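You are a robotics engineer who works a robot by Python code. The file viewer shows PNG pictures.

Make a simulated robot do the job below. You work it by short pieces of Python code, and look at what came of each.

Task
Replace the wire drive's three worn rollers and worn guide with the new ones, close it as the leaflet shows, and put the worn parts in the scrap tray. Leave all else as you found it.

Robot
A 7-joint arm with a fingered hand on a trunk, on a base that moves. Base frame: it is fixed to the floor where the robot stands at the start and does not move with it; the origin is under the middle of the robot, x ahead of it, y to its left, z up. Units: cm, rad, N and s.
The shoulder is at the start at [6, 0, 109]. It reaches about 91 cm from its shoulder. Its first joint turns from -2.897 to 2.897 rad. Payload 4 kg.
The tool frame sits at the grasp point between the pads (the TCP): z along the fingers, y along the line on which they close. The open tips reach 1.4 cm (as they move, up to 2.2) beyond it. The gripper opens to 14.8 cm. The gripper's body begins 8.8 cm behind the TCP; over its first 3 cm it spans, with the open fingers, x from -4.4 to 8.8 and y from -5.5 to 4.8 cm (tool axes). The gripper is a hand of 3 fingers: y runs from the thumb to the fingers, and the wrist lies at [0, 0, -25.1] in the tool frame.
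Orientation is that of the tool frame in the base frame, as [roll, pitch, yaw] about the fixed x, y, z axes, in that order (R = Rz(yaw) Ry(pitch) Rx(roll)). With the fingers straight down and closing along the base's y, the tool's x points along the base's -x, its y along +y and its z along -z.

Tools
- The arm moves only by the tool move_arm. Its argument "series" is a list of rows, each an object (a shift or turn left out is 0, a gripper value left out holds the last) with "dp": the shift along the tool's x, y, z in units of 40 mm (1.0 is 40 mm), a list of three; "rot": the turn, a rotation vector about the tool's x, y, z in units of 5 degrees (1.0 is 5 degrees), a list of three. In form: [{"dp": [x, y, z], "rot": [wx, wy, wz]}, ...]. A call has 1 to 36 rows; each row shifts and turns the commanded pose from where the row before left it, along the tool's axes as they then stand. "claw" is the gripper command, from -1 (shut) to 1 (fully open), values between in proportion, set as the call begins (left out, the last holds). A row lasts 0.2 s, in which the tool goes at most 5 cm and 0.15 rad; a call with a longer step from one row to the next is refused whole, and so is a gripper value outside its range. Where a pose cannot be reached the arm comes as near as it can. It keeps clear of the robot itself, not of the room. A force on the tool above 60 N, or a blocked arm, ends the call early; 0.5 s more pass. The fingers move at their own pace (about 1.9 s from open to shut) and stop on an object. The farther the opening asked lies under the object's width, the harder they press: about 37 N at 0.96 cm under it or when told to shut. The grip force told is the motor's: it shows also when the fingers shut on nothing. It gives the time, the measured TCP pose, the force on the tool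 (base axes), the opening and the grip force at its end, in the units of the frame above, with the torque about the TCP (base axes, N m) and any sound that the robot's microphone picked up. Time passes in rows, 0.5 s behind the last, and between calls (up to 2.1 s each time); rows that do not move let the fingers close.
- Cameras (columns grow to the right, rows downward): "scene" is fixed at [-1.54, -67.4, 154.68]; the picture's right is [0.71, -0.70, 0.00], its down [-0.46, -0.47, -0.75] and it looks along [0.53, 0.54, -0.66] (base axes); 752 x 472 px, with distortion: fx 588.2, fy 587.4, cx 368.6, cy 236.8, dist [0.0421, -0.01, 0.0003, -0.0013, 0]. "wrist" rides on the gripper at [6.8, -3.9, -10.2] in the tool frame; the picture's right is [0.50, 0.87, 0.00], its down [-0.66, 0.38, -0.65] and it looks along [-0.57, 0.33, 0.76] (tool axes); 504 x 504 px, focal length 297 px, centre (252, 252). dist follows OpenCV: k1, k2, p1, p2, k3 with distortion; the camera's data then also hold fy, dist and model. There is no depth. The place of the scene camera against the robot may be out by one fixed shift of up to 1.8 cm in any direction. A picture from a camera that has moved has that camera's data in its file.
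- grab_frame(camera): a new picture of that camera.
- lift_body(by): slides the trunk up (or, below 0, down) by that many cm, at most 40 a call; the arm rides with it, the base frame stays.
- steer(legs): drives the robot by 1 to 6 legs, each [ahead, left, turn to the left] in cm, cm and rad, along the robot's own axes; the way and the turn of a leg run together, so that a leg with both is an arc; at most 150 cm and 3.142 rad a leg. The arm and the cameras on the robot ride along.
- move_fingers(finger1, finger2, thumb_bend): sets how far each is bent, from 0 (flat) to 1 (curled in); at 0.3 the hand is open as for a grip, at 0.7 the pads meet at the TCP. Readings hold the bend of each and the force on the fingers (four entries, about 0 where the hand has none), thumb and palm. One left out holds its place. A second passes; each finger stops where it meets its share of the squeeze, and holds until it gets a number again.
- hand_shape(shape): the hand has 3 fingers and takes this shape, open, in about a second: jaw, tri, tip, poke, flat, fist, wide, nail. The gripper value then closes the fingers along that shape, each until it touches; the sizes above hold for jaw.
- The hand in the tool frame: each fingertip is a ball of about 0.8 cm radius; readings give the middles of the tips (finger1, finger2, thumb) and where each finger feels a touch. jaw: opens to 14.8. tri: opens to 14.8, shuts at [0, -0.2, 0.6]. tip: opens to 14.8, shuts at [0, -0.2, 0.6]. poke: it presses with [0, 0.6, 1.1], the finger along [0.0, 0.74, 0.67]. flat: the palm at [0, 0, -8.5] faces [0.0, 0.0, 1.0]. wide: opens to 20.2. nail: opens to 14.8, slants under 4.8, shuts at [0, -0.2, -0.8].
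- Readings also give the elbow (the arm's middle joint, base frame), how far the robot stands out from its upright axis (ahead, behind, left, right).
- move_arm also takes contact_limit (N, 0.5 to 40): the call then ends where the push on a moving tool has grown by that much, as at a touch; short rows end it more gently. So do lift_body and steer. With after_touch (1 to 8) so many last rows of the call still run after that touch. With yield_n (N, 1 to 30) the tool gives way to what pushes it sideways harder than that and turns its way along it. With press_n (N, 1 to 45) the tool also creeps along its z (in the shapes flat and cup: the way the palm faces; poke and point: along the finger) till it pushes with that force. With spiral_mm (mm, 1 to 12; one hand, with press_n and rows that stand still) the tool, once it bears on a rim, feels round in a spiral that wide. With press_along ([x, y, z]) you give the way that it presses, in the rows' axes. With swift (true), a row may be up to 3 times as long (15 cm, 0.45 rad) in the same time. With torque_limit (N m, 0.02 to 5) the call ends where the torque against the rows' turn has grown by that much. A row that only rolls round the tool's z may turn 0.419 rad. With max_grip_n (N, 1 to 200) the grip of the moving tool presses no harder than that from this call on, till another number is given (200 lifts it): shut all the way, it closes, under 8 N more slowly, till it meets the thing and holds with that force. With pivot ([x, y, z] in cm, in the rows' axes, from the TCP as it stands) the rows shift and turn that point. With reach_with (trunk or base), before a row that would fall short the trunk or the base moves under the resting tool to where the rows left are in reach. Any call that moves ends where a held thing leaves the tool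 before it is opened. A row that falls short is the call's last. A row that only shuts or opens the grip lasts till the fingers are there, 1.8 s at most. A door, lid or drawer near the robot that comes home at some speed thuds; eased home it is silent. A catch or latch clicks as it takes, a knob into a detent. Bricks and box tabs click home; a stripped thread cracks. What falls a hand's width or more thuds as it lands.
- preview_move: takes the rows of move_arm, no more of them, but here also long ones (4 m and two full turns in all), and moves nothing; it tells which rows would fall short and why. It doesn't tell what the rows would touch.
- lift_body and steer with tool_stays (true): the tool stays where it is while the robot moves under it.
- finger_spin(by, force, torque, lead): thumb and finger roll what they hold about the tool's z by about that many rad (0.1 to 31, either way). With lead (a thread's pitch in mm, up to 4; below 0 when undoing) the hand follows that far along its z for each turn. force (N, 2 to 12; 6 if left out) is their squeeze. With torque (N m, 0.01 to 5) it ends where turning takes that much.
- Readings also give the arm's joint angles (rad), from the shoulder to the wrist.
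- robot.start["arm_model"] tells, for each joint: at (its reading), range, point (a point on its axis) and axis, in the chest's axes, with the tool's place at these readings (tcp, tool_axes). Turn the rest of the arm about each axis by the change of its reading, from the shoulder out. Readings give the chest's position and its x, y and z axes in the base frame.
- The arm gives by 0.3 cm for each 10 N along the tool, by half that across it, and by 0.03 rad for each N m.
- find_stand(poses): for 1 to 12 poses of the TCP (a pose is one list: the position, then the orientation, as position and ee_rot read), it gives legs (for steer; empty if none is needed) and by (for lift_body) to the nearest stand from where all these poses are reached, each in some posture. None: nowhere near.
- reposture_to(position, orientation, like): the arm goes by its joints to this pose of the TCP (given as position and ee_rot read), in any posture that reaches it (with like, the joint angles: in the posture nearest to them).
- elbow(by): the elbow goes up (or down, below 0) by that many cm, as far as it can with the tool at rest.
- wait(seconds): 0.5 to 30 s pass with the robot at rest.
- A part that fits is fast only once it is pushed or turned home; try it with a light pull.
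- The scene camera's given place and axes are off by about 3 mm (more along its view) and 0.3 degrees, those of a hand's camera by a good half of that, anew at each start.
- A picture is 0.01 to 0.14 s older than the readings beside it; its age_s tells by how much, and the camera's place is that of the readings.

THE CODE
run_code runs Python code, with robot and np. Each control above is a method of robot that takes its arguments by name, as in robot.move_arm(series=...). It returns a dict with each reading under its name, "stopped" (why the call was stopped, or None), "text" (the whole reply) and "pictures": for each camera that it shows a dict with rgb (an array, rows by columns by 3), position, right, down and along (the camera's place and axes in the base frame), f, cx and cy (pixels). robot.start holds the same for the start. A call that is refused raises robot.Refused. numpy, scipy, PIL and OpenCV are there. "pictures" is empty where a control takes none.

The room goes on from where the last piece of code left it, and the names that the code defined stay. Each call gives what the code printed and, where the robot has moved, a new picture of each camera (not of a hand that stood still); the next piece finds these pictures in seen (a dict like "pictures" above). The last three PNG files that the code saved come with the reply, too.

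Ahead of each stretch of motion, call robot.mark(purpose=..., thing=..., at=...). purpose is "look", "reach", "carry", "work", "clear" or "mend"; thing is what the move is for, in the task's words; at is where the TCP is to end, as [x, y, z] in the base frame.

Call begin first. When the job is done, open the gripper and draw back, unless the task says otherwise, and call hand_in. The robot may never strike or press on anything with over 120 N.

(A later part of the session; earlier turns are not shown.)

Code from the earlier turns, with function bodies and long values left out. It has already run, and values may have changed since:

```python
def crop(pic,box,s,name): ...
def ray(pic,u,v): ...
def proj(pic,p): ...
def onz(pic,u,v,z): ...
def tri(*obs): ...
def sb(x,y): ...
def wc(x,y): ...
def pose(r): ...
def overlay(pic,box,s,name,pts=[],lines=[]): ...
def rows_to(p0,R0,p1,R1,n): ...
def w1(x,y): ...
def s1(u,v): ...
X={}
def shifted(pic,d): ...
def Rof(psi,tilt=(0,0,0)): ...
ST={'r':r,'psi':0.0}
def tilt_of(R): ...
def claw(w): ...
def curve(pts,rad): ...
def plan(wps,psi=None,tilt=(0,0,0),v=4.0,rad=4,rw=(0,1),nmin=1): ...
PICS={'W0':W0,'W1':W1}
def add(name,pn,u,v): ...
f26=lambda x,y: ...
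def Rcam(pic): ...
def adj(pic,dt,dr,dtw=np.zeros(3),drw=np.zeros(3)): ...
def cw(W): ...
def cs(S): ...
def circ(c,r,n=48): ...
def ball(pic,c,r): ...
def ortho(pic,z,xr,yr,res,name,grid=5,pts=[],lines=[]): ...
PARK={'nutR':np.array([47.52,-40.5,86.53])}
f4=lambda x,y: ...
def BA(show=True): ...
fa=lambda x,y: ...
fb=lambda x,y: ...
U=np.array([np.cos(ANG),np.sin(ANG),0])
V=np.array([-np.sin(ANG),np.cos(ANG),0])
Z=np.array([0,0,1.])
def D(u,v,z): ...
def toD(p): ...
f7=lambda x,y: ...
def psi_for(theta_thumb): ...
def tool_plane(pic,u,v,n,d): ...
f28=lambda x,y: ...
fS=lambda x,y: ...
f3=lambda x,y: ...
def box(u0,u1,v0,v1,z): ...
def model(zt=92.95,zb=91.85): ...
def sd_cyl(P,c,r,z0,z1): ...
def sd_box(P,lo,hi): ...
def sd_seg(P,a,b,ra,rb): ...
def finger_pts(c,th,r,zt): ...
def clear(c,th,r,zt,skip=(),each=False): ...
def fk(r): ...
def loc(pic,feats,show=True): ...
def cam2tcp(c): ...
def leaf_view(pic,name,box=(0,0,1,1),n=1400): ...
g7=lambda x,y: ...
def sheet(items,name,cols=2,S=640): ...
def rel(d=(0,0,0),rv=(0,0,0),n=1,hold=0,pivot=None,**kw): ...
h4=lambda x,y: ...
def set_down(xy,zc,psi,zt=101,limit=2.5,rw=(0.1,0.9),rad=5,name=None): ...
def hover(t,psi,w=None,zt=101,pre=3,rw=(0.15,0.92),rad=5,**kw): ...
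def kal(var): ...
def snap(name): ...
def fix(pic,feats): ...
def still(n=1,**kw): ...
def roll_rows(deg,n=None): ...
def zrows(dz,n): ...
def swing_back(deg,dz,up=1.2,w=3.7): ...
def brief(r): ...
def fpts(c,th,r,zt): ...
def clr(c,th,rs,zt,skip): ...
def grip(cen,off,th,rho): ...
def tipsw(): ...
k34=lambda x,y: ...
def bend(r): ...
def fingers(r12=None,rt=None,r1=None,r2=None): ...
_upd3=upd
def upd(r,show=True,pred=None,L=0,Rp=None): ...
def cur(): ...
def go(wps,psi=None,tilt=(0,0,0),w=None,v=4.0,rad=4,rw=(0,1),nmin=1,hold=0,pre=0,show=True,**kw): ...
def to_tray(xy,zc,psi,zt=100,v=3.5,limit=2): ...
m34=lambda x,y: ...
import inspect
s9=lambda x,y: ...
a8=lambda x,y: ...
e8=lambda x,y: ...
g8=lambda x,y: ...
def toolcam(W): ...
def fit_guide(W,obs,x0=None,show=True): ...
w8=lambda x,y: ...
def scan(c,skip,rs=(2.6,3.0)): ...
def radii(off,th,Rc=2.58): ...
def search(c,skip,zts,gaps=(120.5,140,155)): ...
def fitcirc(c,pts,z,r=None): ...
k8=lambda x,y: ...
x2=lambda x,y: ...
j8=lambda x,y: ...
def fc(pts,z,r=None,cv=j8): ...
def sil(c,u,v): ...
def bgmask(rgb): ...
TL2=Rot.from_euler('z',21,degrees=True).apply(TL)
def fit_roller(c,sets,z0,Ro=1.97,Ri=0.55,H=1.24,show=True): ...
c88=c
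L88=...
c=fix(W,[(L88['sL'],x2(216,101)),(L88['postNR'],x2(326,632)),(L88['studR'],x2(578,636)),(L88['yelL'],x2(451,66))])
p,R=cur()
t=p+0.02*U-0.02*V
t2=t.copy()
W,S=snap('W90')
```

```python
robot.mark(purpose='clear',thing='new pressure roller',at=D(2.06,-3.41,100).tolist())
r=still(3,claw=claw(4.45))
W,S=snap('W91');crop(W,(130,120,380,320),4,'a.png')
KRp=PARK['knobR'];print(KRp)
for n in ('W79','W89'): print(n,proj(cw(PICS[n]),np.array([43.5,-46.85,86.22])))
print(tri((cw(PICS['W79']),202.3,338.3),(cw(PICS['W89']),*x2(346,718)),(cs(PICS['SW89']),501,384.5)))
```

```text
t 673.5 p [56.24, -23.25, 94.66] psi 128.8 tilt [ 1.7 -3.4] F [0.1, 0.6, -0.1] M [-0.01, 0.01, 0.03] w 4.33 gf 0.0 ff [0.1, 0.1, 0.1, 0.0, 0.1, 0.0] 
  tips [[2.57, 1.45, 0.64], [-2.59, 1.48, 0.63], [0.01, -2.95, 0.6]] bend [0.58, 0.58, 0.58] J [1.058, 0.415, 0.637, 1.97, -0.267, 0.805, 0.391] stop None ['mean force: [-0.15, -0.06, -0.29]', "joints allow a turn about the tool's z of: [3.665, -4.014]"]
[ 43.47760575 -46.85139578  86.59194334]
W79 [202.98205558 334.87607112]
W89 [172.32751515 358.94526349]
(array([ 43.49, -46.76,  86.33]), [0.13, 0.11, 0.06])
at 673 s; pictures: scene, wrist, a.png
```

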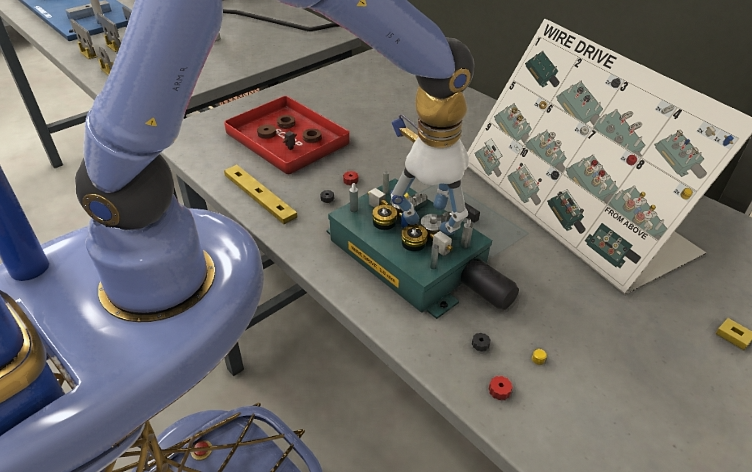

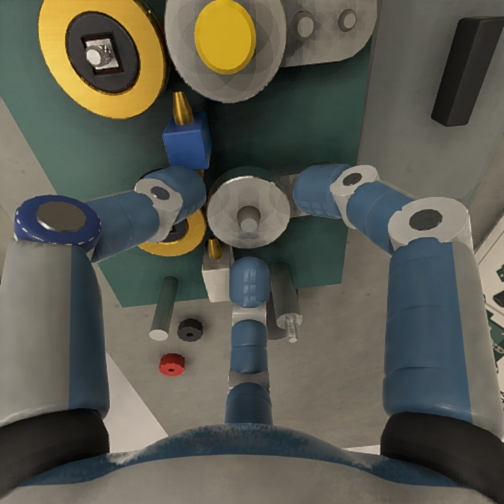

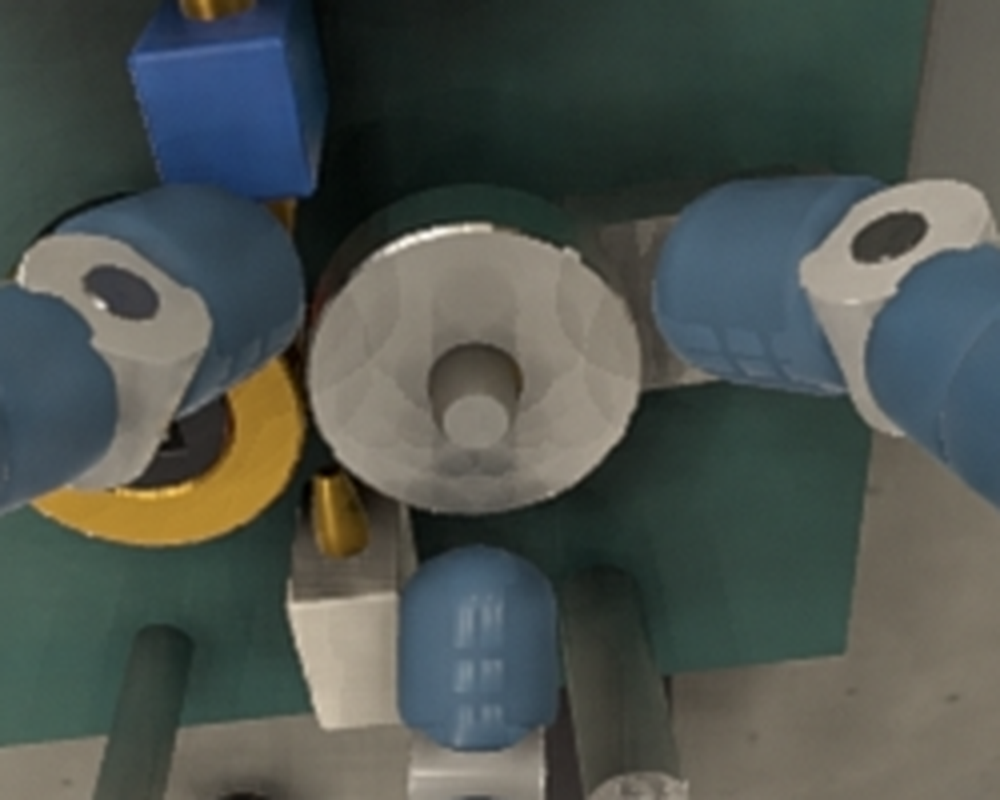

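```python
K1=np.array([43.49,-46.8,86.25]);t=K1+2.7*Z
robot.mark(purpose='reach',thing='right red knob',at=(K1+0.38*Z).tolist())
r=hover(t,35,zt=100.5,pre=0,rad=4,v=4)
W,S=snap('W92');overlay(cw(W),(130,120,380,320),4,'b.png',lines=[circ(K1,1.5),circ(K1,0.3)]);print(cam2tcp(cw(W))[0]);crop(S,(360,170,500,280),7,'c.png')
```

```text
t 677.2 p [43.47, -46.89, 88.88] psi 35.0 tilt [ 0.1 -0. ] F [-0.3, 0.5, 0.0] M [0.02, 0.0, 0.02] w 4.33 gf 0.1 ff [0.1, 0.0, 0.2, 0.1, 0.0, 0.1] 
  tips [[2.57, 1.45, 0.64], [-2.59, 1.48, 0.63], [0.01, -2.95, 0.6]] bend [0.58, 0.58, 0.58] J [1.583, 0.81, 0.759, 1.639, -0.651, 0.963, -1.557] stop None ["joints allow a turn about the tool's z of: [5.76, -1.745]"]
  in drive [ -9.33 -27.65  88.86]
[ 43.40469249 -46.91925332  88.70895094]
at 677 s; pictures: scene, wrist, b.png, c.png
```

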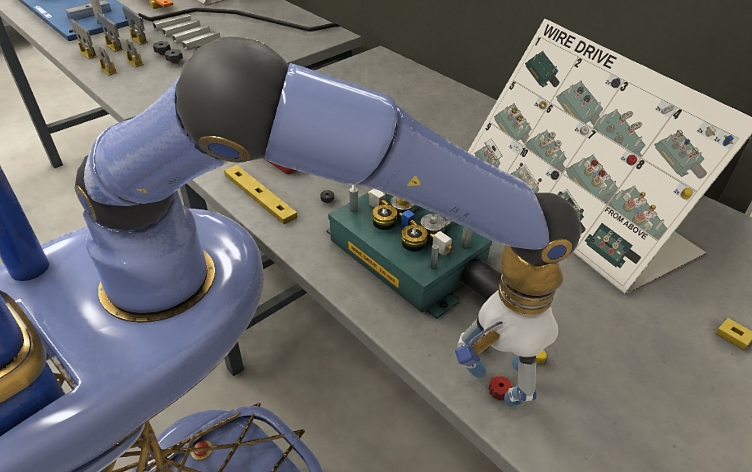

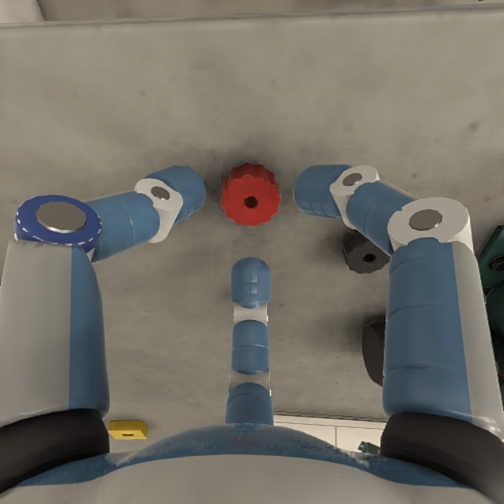

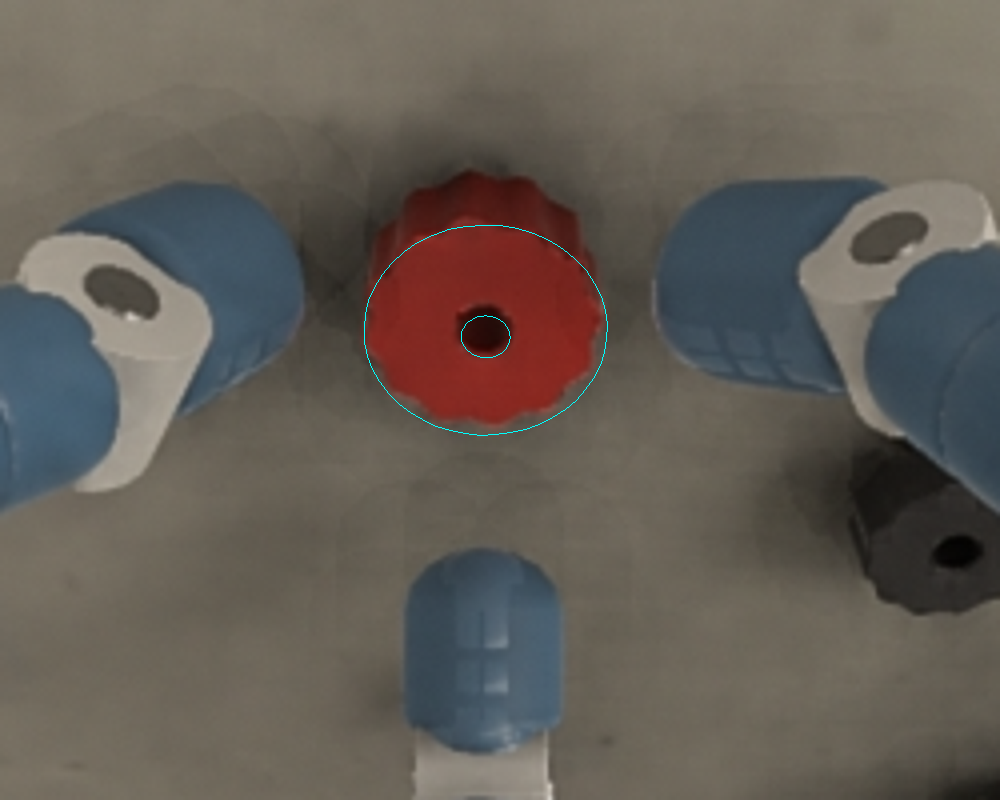

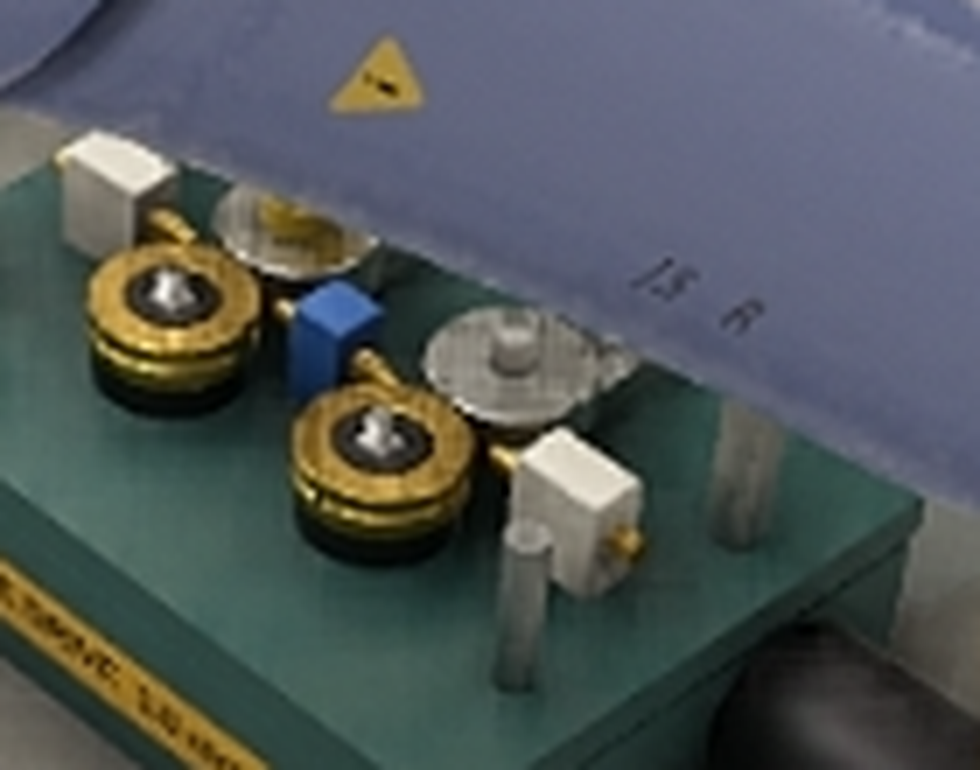

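```python
def inhand(W,uv,dz):
    """offset (base axes) of a point seen at uv that lies dz under the TCP"""
    c=cw(W);p,R=cam2tcp(c);return onz(c,*uv,p[2]-dz)-p
p,R=cur();off=inhand(PICS['W92'],f4(484,327),p[2]-86.24);print(p,off)
t=np.array([p[0]+off[0],p[1]+off[1],86.6])
r=go([t],psi=35,v=0.7,contact_limit=3)
if not r['stopped']:
    r=still(5,claw=claw(1.9),max_grip_n=12)
    W,S=snap('W93');crop(W,(190,160,310,280),8,'c.png');print(cam2tcp(cw(W))[0])
    if min(r['finger forces'][0],r['finger forces'][1],r['finger forces'][4])>4 and 2.2<r['gripper_width']<3.1:
        robot.mark(purpose='carry',thing='right red knob',at=D(-2.08,-3.41,95.3).tolist())
        r=hover(D(-2.08,-3.39,98.5),-45,zt=101,pre=0,rad=3,v=3.5)
        W,S=snap('W94');crop(W,(0,0,504,504),2,'a.png');crop(W,(190,160,310,280),8,'b.png')
```

```text
[ 43.48045478 -46.85065979  88.84873661] [ 0.02957749  0.10178643 -2.60873661]
t 678.7 p [43.42, -46.58, 86.58] psi 35.0 tilt [ 0.1 -0. ] F [-0.7, -0.3, -0.2] M [-0.03, 0.02, -0.01] w 4.33 gf 0.1 ff [0.0, 0.0, 0.0, 0.1, 0.0, 0.1] 
  tips [[2.57, 1.45, 0.64], [-2.59, 1.48, 0.63], [0.01, -2.95, 0.6]] bend [0.58, 0.58, 0.58] J [1.58, 0.852, 0.752, 1.656, -0.698, 0.923, -1.522] stop None ["joints allow a turn about the tool's z of: [5.76, -1.745]"]
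  in drive [ -9.41 -27.43  86.57]
t 680.4 p [43.42, -46.6, 86.59] psi 35.0 tilt [ 0.1 -0. ] F [0.3, -1.0, 0.2] M [0.01, 0.03, 0.01] w 2.42 gf 8.8 ff [7.6, 7.6, 0.0, 0.1, 7.6, 0.0] 
  tips [[1.6, 1.03, 0.49], [-1.81, 1.02, 0.58], [0.01, -1.9, 0.57]] bend [0.64, 0.63, 0.64] J [1.58, 0.85, 0.752, 1.658, -0.698, 0.923, -1.52] stop None ['mean force: [-0.06, 0.05, -0.09]', 'touch: [[1.23, 0.64, 0.42], [-1.31, 0.75, 0.56], [-0.03, -1.29, 0.56]]', "joints allow a turn about the tool's z of: [5.76, -1.745]"]
[ 43.47053786 -46.63130692  86.65330965]
t 684.3 p [52.01, -23.09, 98.48] psi -45.1 tilt [-0.  -0.1] F [-0.4, -0.2, -0.7] M [-0.03, -0.02, -0.02] w 2.5 gf 8.3 ff [7.0, 7.9, 0.0, 0.1, 7.7, 0.0] 
  tips [[1.6, 1.03, 0.49], [-1.76, 1.0, 0.49], [-0.04, -1.92, 0.44]] bend [0.64, 0.64, 0.63] J [1.592, 0.559, 1.323, 2.023, -0.63, 1.061, -2.332] stop None ['touch: [[1.21, 0.52, 0.51], [-1.3, 0.79, 0.44], [-0.07, -1.35, 0.49]]', "joints allow a turn about the tool's z of: [5.934, -1.047]"]
  in drive [-2.16 -3.47 98.46]
at 684 s; pictures: scene, wrist, c.png, a.png, b.png
```

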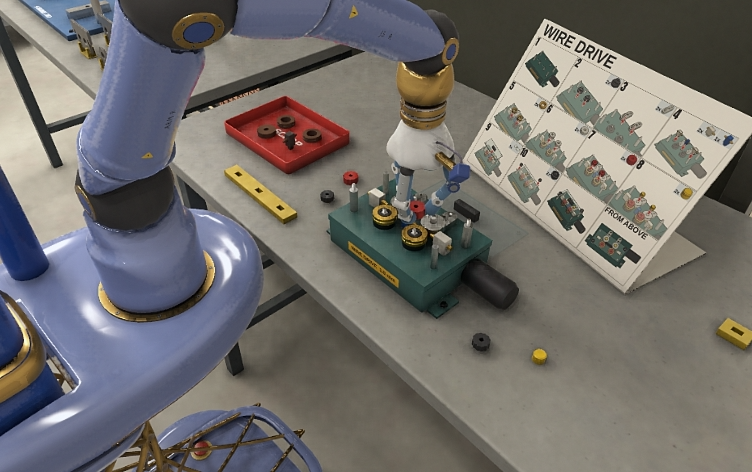

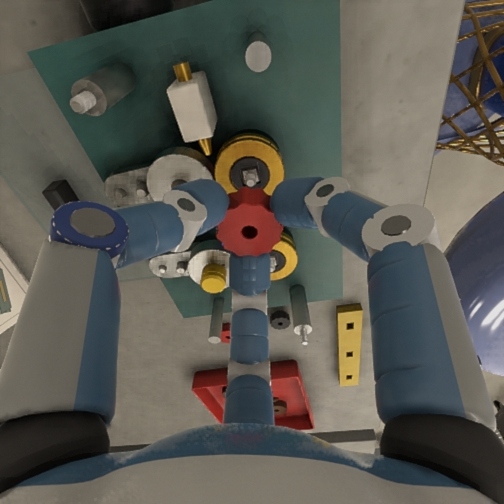

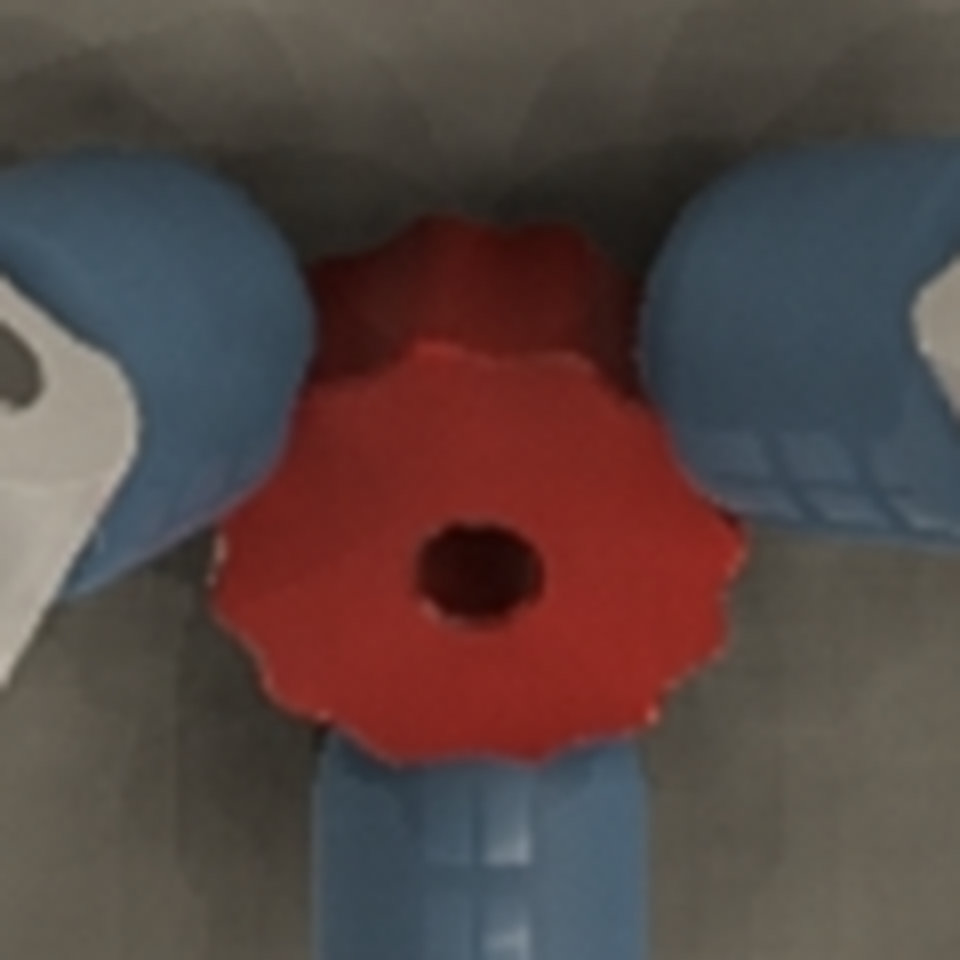

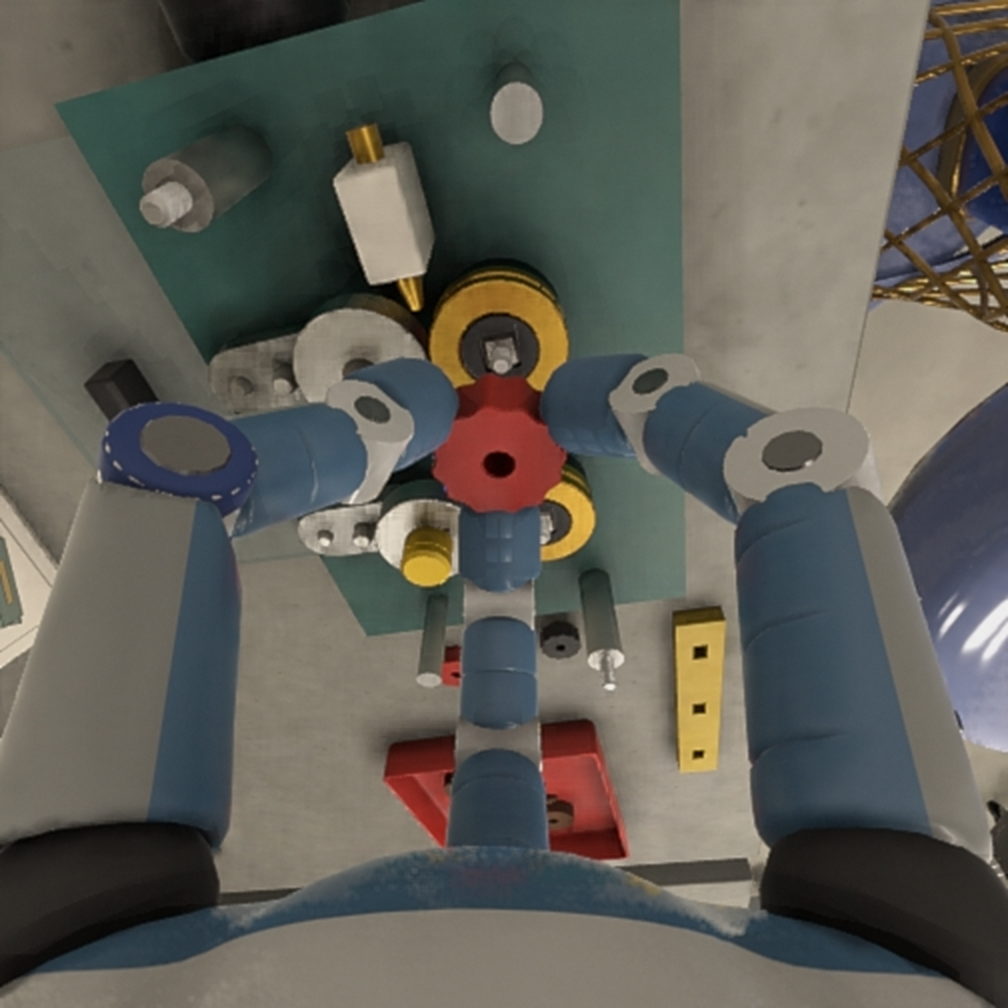

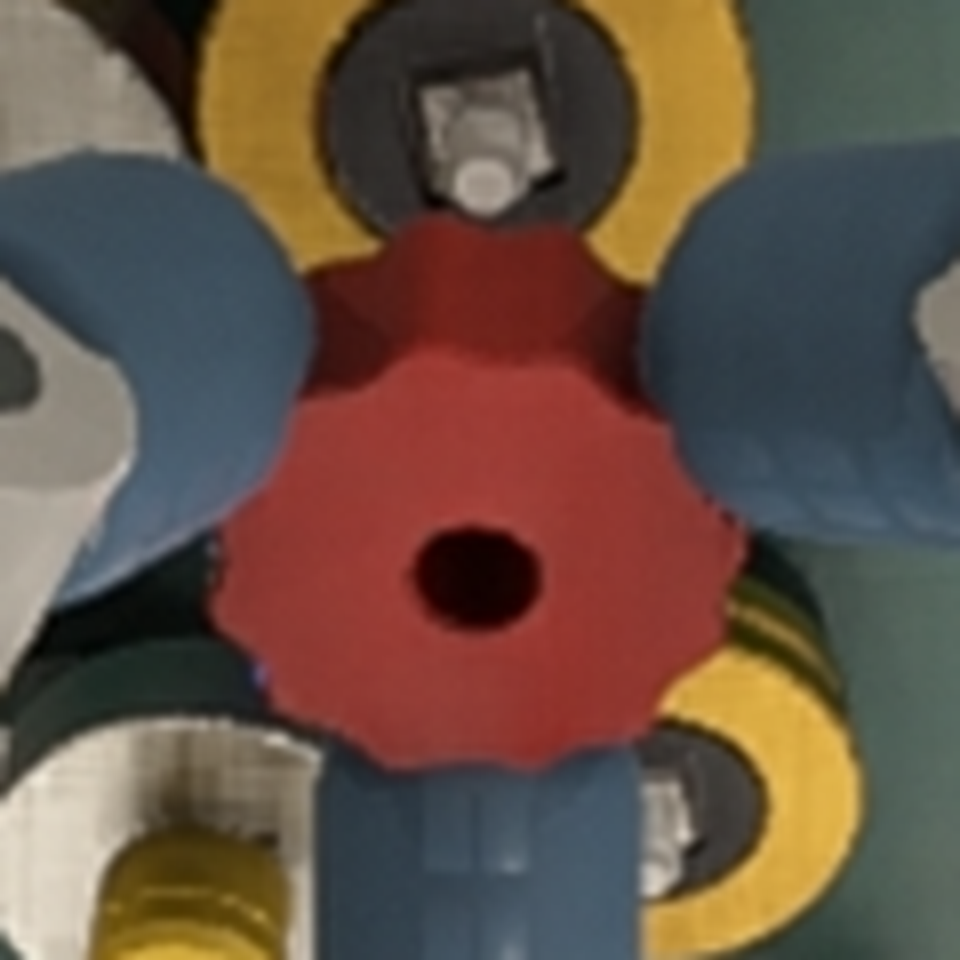

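```python
W=PICS['W94']
c=fix(W,[(X['sR'],j8(483,185)),(X['postNR'],x2(516,113)),(X['studR'],x2(156,208)),(X['studL'],x2(610,686)),(X['postFL'],x2(429,680))])
p,R=cam2tcp(c)
print('stud',toD(onz(c,*j8(483,185),93.94)).round(2))
for dz in (0.2,0.3,0.4):
    print(dz,'hole',toD(onz(c,*j8(478,578),p[2]-dz)).round(2),fc([(210,607),(272,700),(385,770),(530,770),(655,725),(727,640),(748,545),(580,367),(432,348)],p[2]-dz)[:2],fc([(437,218),(577,228),(308,272)],p[2]-dz-1.36,1.47)[0])
c92=cw(PICS['W92']);c93=cw(PICS['W93'])
for z in (86.15,86.25,86.35): print(z,fitcirc(c93,[j8(*k) for k in [(212,602),(275,697),(388,765),(530,762),(655,718),(727,637),(748,542),(583,357),(430,343)]],z)[:2],cam2tcp(c93)[0].round(2))
print(PICS['W94']['tcp'][0], X['kR'])
```

```text
loc [-0.03  0.05  0.01] [-0.23 -0.02  0.12] res [ 0.2  0.2  0.2 -1.3 -0.   3.1 -0.  -0.2 -0.7 -0.5]
tcp in drive [-2.03 -3.41 98.51] was [-2.1  -3.46 98.48] aim [-2.05 -3.4  98.51]
stud [-2.07 -3.37 93.94]
0.2 hole [-2.07 -3.3  98.31] (array([-2.05, -3.3 , 98.31]), 1.47) [-2.09 -3.31 96.95]
0.3 hole [-2.05 -3.23 98.21] (array([-2.04, -3.23, 98.21]), 1.48) [-2.08 -3.26 96.85]
0.4 hole [-2.04 -3.16 98.11] (array([-2.02, -3.16, 98.11]), 1.5) [-2.06 -3.21 96.75]
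86.15 (array([ 43.75271506, -46.61600993,  86.15      ]), 1.51) [ 43.47 -46.63  86.65]
86.25 (array([ 43.67776322, -46.60817017,  86.25      ]), 1.5) [ 43.47 -46.63  86.65]
86.35 (array([ 43.60281137, -46.60033042,  86.35      ]), 1.48) [ 43.47 -46.63  86.65]
[ 52.04855731 -23.08671471  98.48025461] [ 52.08854717 -23.03577084  94.5       ]
at 684 s; pictures: none, as the robot has not moved
```

```python
c94=c;L94={k:onz(c94,*uv,X[k][2]) for k,uv in [('sR',j8(483,185)),('postNR',x2(516,113)),('studR',x2(156,208)),('studL',x2(610,686)),('postFL',x2(429,680))]}
p,R=cur();t=p-0.01*U-0.13*V;t[2]=95.95
r=go([t],psi=-45,v=0.8,contact_limit=2.5)
W,S=snap('W95');crop(W,(0,0,504,504),2,'a.png');crop(W,(190,160,310,280),8,'b.png')
```

```text
t 686.0 p [51.97, -23.17, 96.15] psi -45.1 tilt [ 0.1 -0. ] F [0.1, 0.1, -0.6] M [0.0, -0.01, 0.03] w 2.5 gf 8.1 ff [7.0, 7.7, 0.0, 0.0, 7.6, 0.1] 
  tips [[1.6, 1.03, 0.49], [-1.76, 1.0, 0.49], [-0.04, -1.92, 0.44]] bend [0.64, 0.64, 0.63] J [1.55, 0.59, 1.264, 2.054, -0.679, 1.005, -2.299] stop None ['touch: [[1.21, 0.55, 0.46], [-1.29, 0.77, 0.47], [0.05, -1.31, 0.51]]', "joints allow a turn about the tool's z of: [5.934, -1.047]"]
  in drive [-2.19 -3.55 96.11]
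at 686 s; pictures: scene, wrist, a.png, b.png
```

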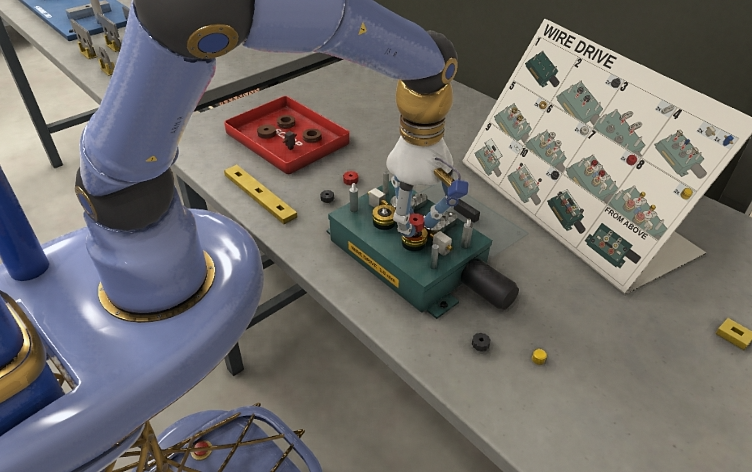

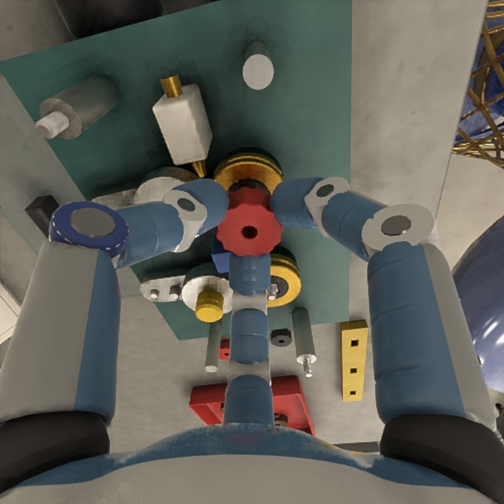

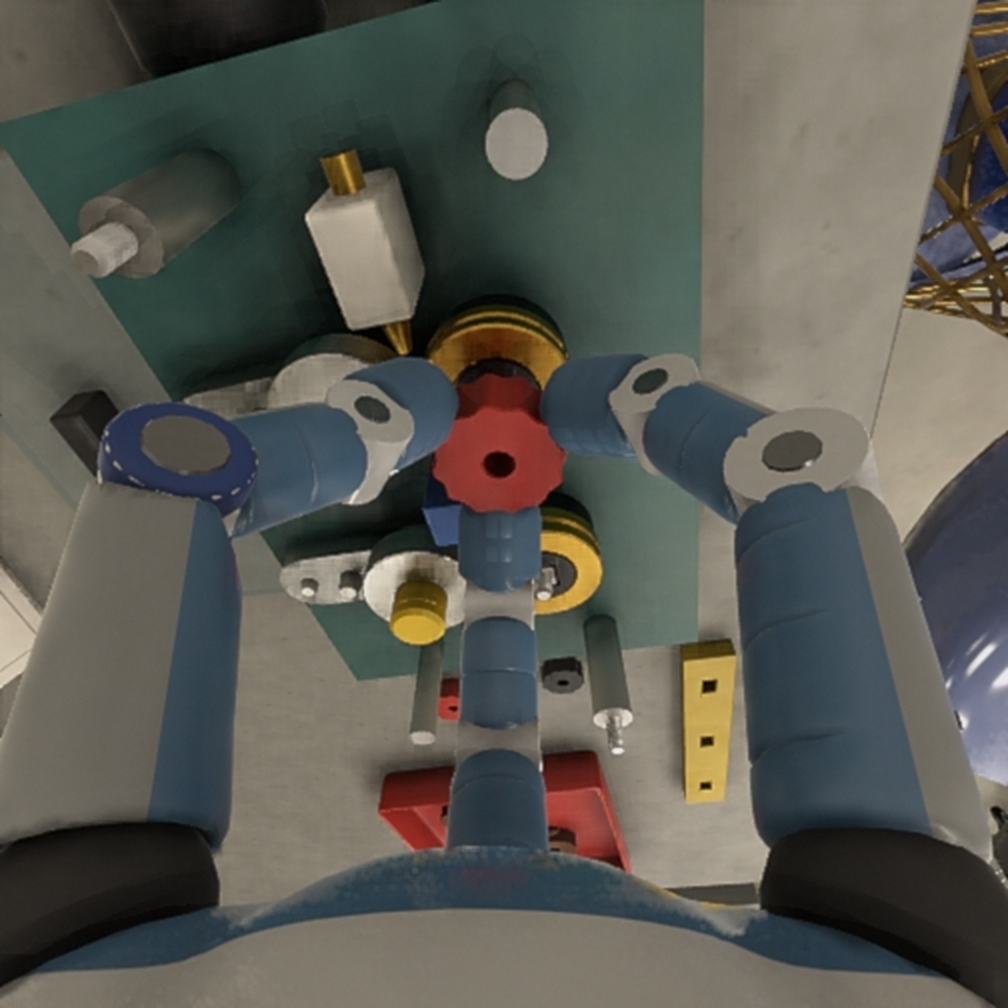

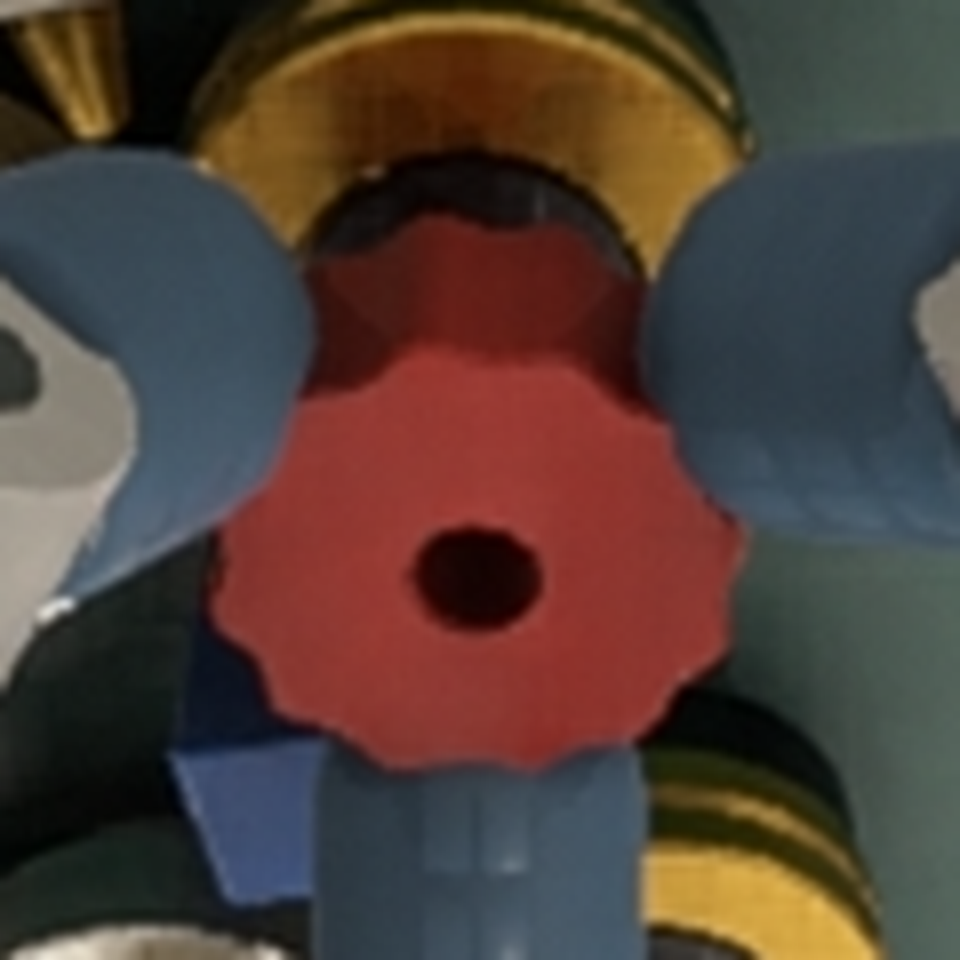

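```python
W=PICS['W95']
c=fix(W,[(L94['postNR'],x2(516,143)),(L94['studR'],x2(87,258)),(L94['studL'],x2(617,749)),(L94['postFL'],x2(422,738))])
p,R=cam2tcp(c);hole=onz(c,*j8(478,578),p[2]-0.32);e=L94['sR']-hole;print('hole',toD(hole).round(2),'stud',toD(L94['sR']).round(2),'roller bore',fc([(312,232),(370,180),(470,150),(570,180),(640,255)],93.1,1.14)[0])
e[2]=0;e=e+0.02*U+0.02*V
p,R=cur();t=p+e;t2=t.copy();t[2]=95.8;t2[2]=94.9
r=go([t,t2],psi=-45,v=0.2,rad=0.05,contact_limit=2.5)
W,S=snap('W96');crop(W,(190,160,310,280),8,'b.png')
```

```text
loc [-0.15  0.01 -0.06] [0.07 0.04 0.13] res [-0.3  0.3  0.1 -0.3  0.6  0.2  0.1 -0.1]
tcp in drive [-2.08 -3.5  96.02] was [-2.09 -3.53 96.09] aim [-2.07 -3.52 95.98]
hole [-2.1 -3.3 95.7] stud [-2.07 -3.37 93.93] roller bore [-2.05 -3.41 93.1 ]
t 687.9 p [52.16, -23.25, 95.41] psi -45.1 tilt [-0.  -0.1] F [-0.2, 0.2, 2.1] M [-0.01, 0.0, 0.0] w 2.57 gf 10.0 ff [8.8, 8.8, 0.1, 0.0, 9.2, 0.0] 
  tips [[1.6, 1.03, 0.49], [-1.74, 1.02, 0.51], [-0.04, -1.92, 0.44]] bend [0.65, 0.64, 0.63] J [1.534, 0.6, 1.244, 2.054, -0.693, 0.993, -2.29] stop stopped in row 7: the force on the tool changed by as much as was asked; the commanded pose now lies on the row's line, as far along as the tool got ['touch: [[1.15, 0.75, 0.54], [-1.31, 0.79, 0.57], [0.0, -1.33, 0.48]]', "joints allow a turn about the tool's z of: [5.934, -1.047]", "stopped in row 7: the force on the tool changed by as much as was asked; the commanded pose now lies on the row's line, as far along as the tool got"]
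  in drive [-2.01 -3.65 95.42]
at 688 s; pictures: scene, wrist, b.png
```

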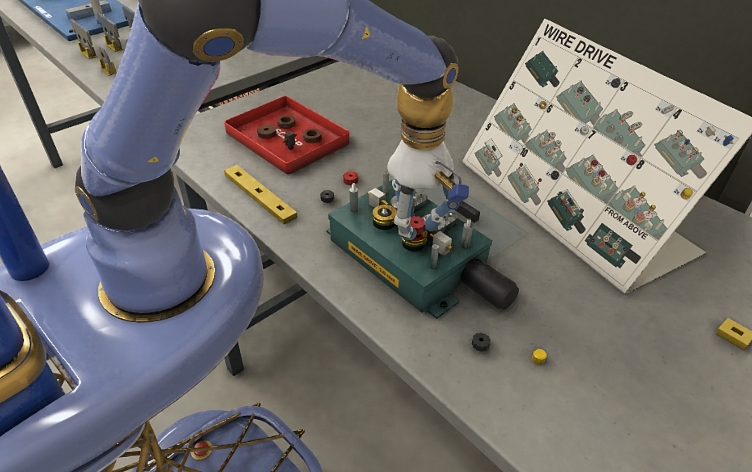

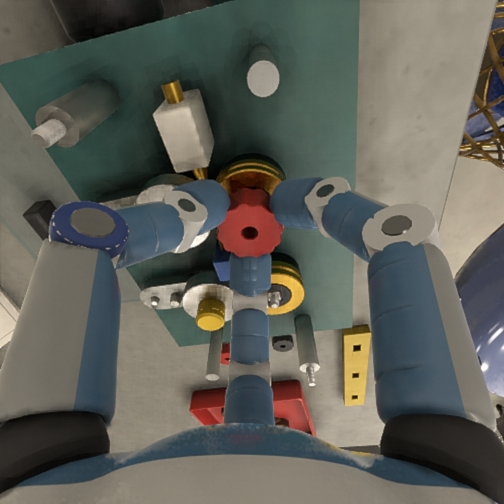

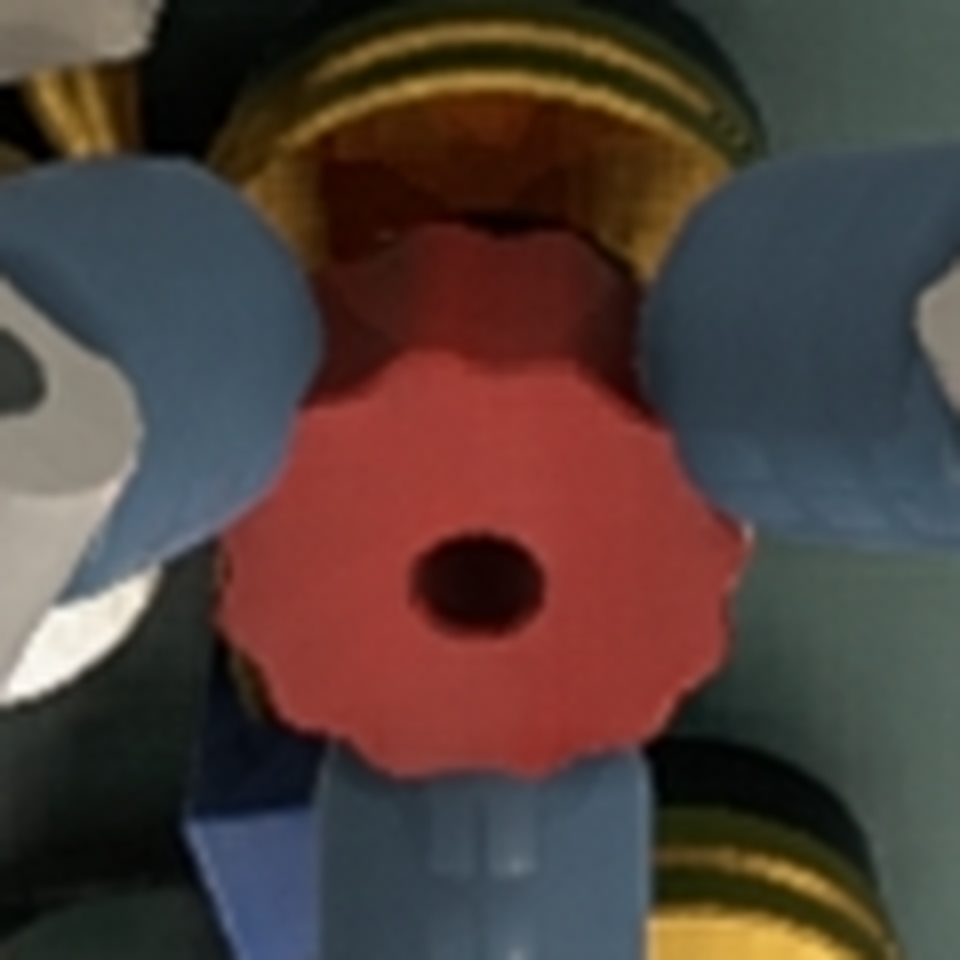

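```python
robot.mark(purpose='work',thing='right red knob',at=D(-2.08,-3.41,94.88).tolist())
pv=onz(toolcam(PICS['W96']),*j8(479,585),0.3);print(pv)
pv=[float(pv[0])*0.85,float(pv[1])*0.85,0]
def turn(deg,**kw):
    ps=ST['psi']
    r=robot.move_arm(series=roll_rows(deg),**kw)
    J0=ST['r']['joint angles'][6];ST['psi_exp']=ps+np.degrees(r['joint angles'][6]-J0);ST['psi']=ST['psi_exp']
    upd(r,False,None);brief(r);return r
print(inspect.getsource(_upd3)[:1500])
```

```text
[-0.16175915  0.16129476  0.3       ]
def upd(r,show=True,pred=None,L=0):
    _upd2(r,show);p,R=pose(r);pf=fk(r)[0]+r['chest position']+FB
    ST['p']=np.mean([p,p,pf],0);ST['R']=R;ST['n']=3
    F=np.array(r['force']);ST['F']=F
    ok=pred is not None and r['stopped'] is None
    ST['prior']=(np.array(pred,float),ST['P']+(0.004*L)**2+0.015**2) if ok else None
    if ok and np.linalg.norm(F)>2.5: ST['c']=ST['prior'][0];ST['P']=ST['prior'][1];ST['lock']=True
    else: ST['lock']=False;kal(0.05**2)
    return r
at 688 s; pictures: none, as the robot has not moved
```

```python
def rewrap(ps,J0):
    e=ps+np.degrees(ST['r']['joint angles'][6]-J0);ST['psi']+=360*round((e-ST['psi'])/360)
def turn(deg,**kw):
    ps=ST['psi'];J0=ST['r']['joint angles'][6]
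    r=robot.move_arm(series=roll_rows(deg),**kw)
    upd(r,False,None);rewrap(ps,J0);brief(r);return r
pv=[-0.13,0.12,0]
try:
    r=turn(295,press_n=3,torque_limit=0.15,pivot=pv)
except robot.Refused as e:
    print('refused',e)
print(ST['r']['text'])
W,S=snap('W97');crop(W,(190,160,310,280),8,'b.png')
```

```text
t 691.3 [-1.97 -3.46 94.97] psi 251 F [-2.5, 2.0, 3.4] Mz 0.04 w 2.53 ff [10.8, 12.3, 0.0, 0.0, 10.4, 0.1] None []
t: 691.3
position: [52.22, -23.09, 94.99]
ee_rot: [-3.138, 0.004, -1.231]
force: [-2.5, 2.0, 3.4]
moment: [0.02, 0.03, 0.04]
gripper_width: 2.53
finger_force: 11.4
shape: tip
bend: [0.65, 0.63, 0.64]
finger forces: [10.8, 12.3, 0.0, 0.0, 10.4, 0.1]
fingertips: [[1.6, 1.03, 0.49], [-1.74, 1.02, 0.51], [-0.02, -1.81, 0.47]]
touch: [[1.22, 0.73, 0.49], [-1.28, 0.93, 0.45], [0.06, -1.32, 0.47]]
joint angles: [0.578, 0.284, 0.035, 2.058, -0.005, 0.801, 2.257]
elbow: [30.3, -10.07, 139.99]
joints allow a turn about the tool's z of: [0.873, -6.283]
trunk travel left (down, up): [-52.2, 6.8]
robot x, y, heading: [13.23, -2.83, -0.001]
stands out: [47.6, 32.4, 30.6, 29.5]
chest position: [12.99, -3.08, 108.69]
chest axes: [[1.0, -0.0032, 0.0003], [0.0032, 1.0, -0.0003], [-0.0003, 0.0003, 1.0]]
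at 691 s; pictures: scene, wrist, b.png
```

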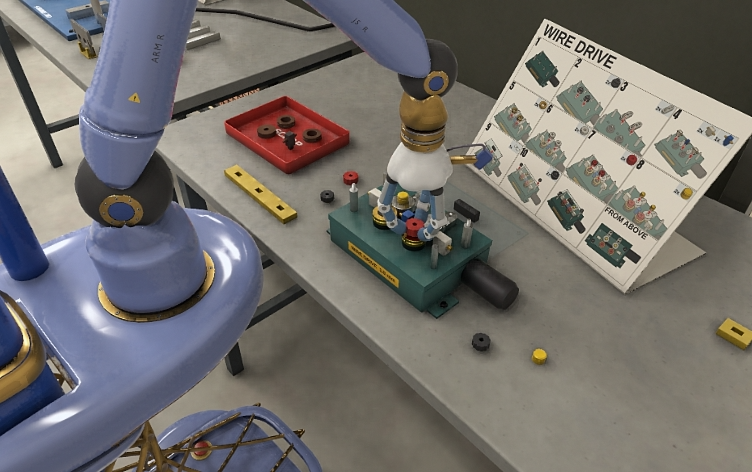

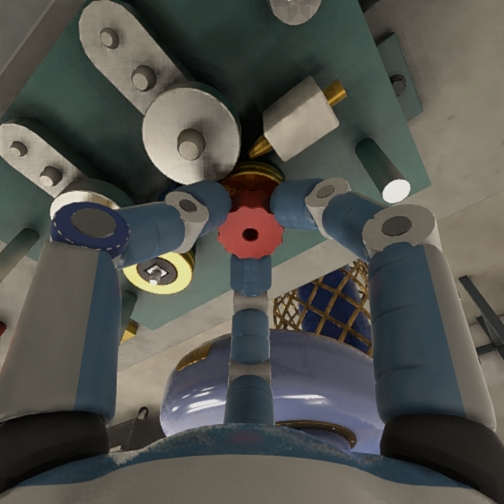

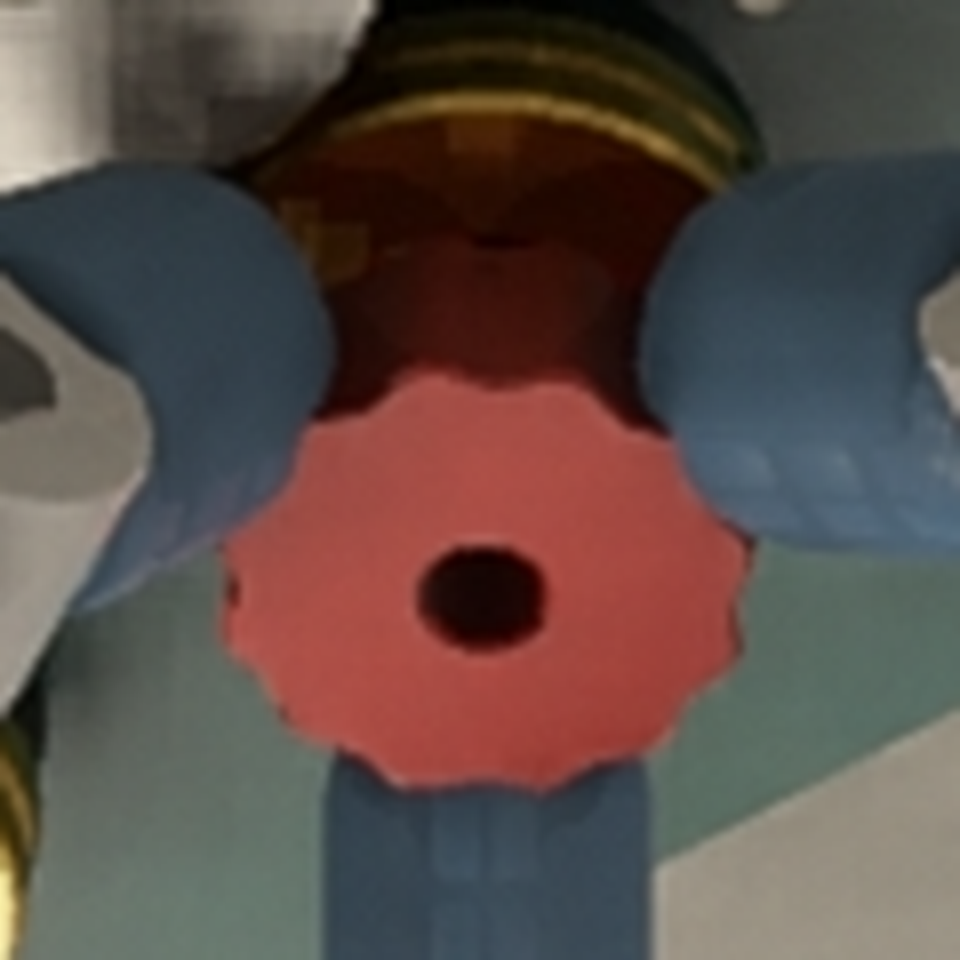

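```python
W=PICS['W97'];crop(W,(0,0,504,504),2,'a.png')
def on_axis(c,uv,axis):
    o,d=ray(c,*uv);t=((axis[:2]-o[:2])@d[:2])/(d[:2]@d[:2]);q=o+t*d;return round(float(q[2]),2),round(float(np.linalg.norm(q[:2]-axis[:2])),2)
c=fix(W,[(X['axR'],(190,145.3)),(X['sL'],(151.5,283.5)),(X['postNR'],(396.5,189.7)),(X['cNR'],(430,185.5)),(X['cNL'],(149.5,330))])
print(on_axis(c,j8(483,598),X['sR']))
overlay(c,(100,100,460,360),3,'b.png',pts=[X[k] for k in ('axR','sL','postNR','cNR','cNL')])
```

```text
loc [0.03 0.12 0.05] [-0.34 -0.13  0.65] res [-2.1  3.7 -0.  -1.4  0.9 -0.2 -0.1 -0.1  0.8 -0.4]
tcp in drive [-1.91 -3.34 94.96] was [-1.96 -3.46 94.95] aim [-1.91 -3.34 94.96]
(94.9, 0.03)
at 691 s; pictures: a.png, b.png
```

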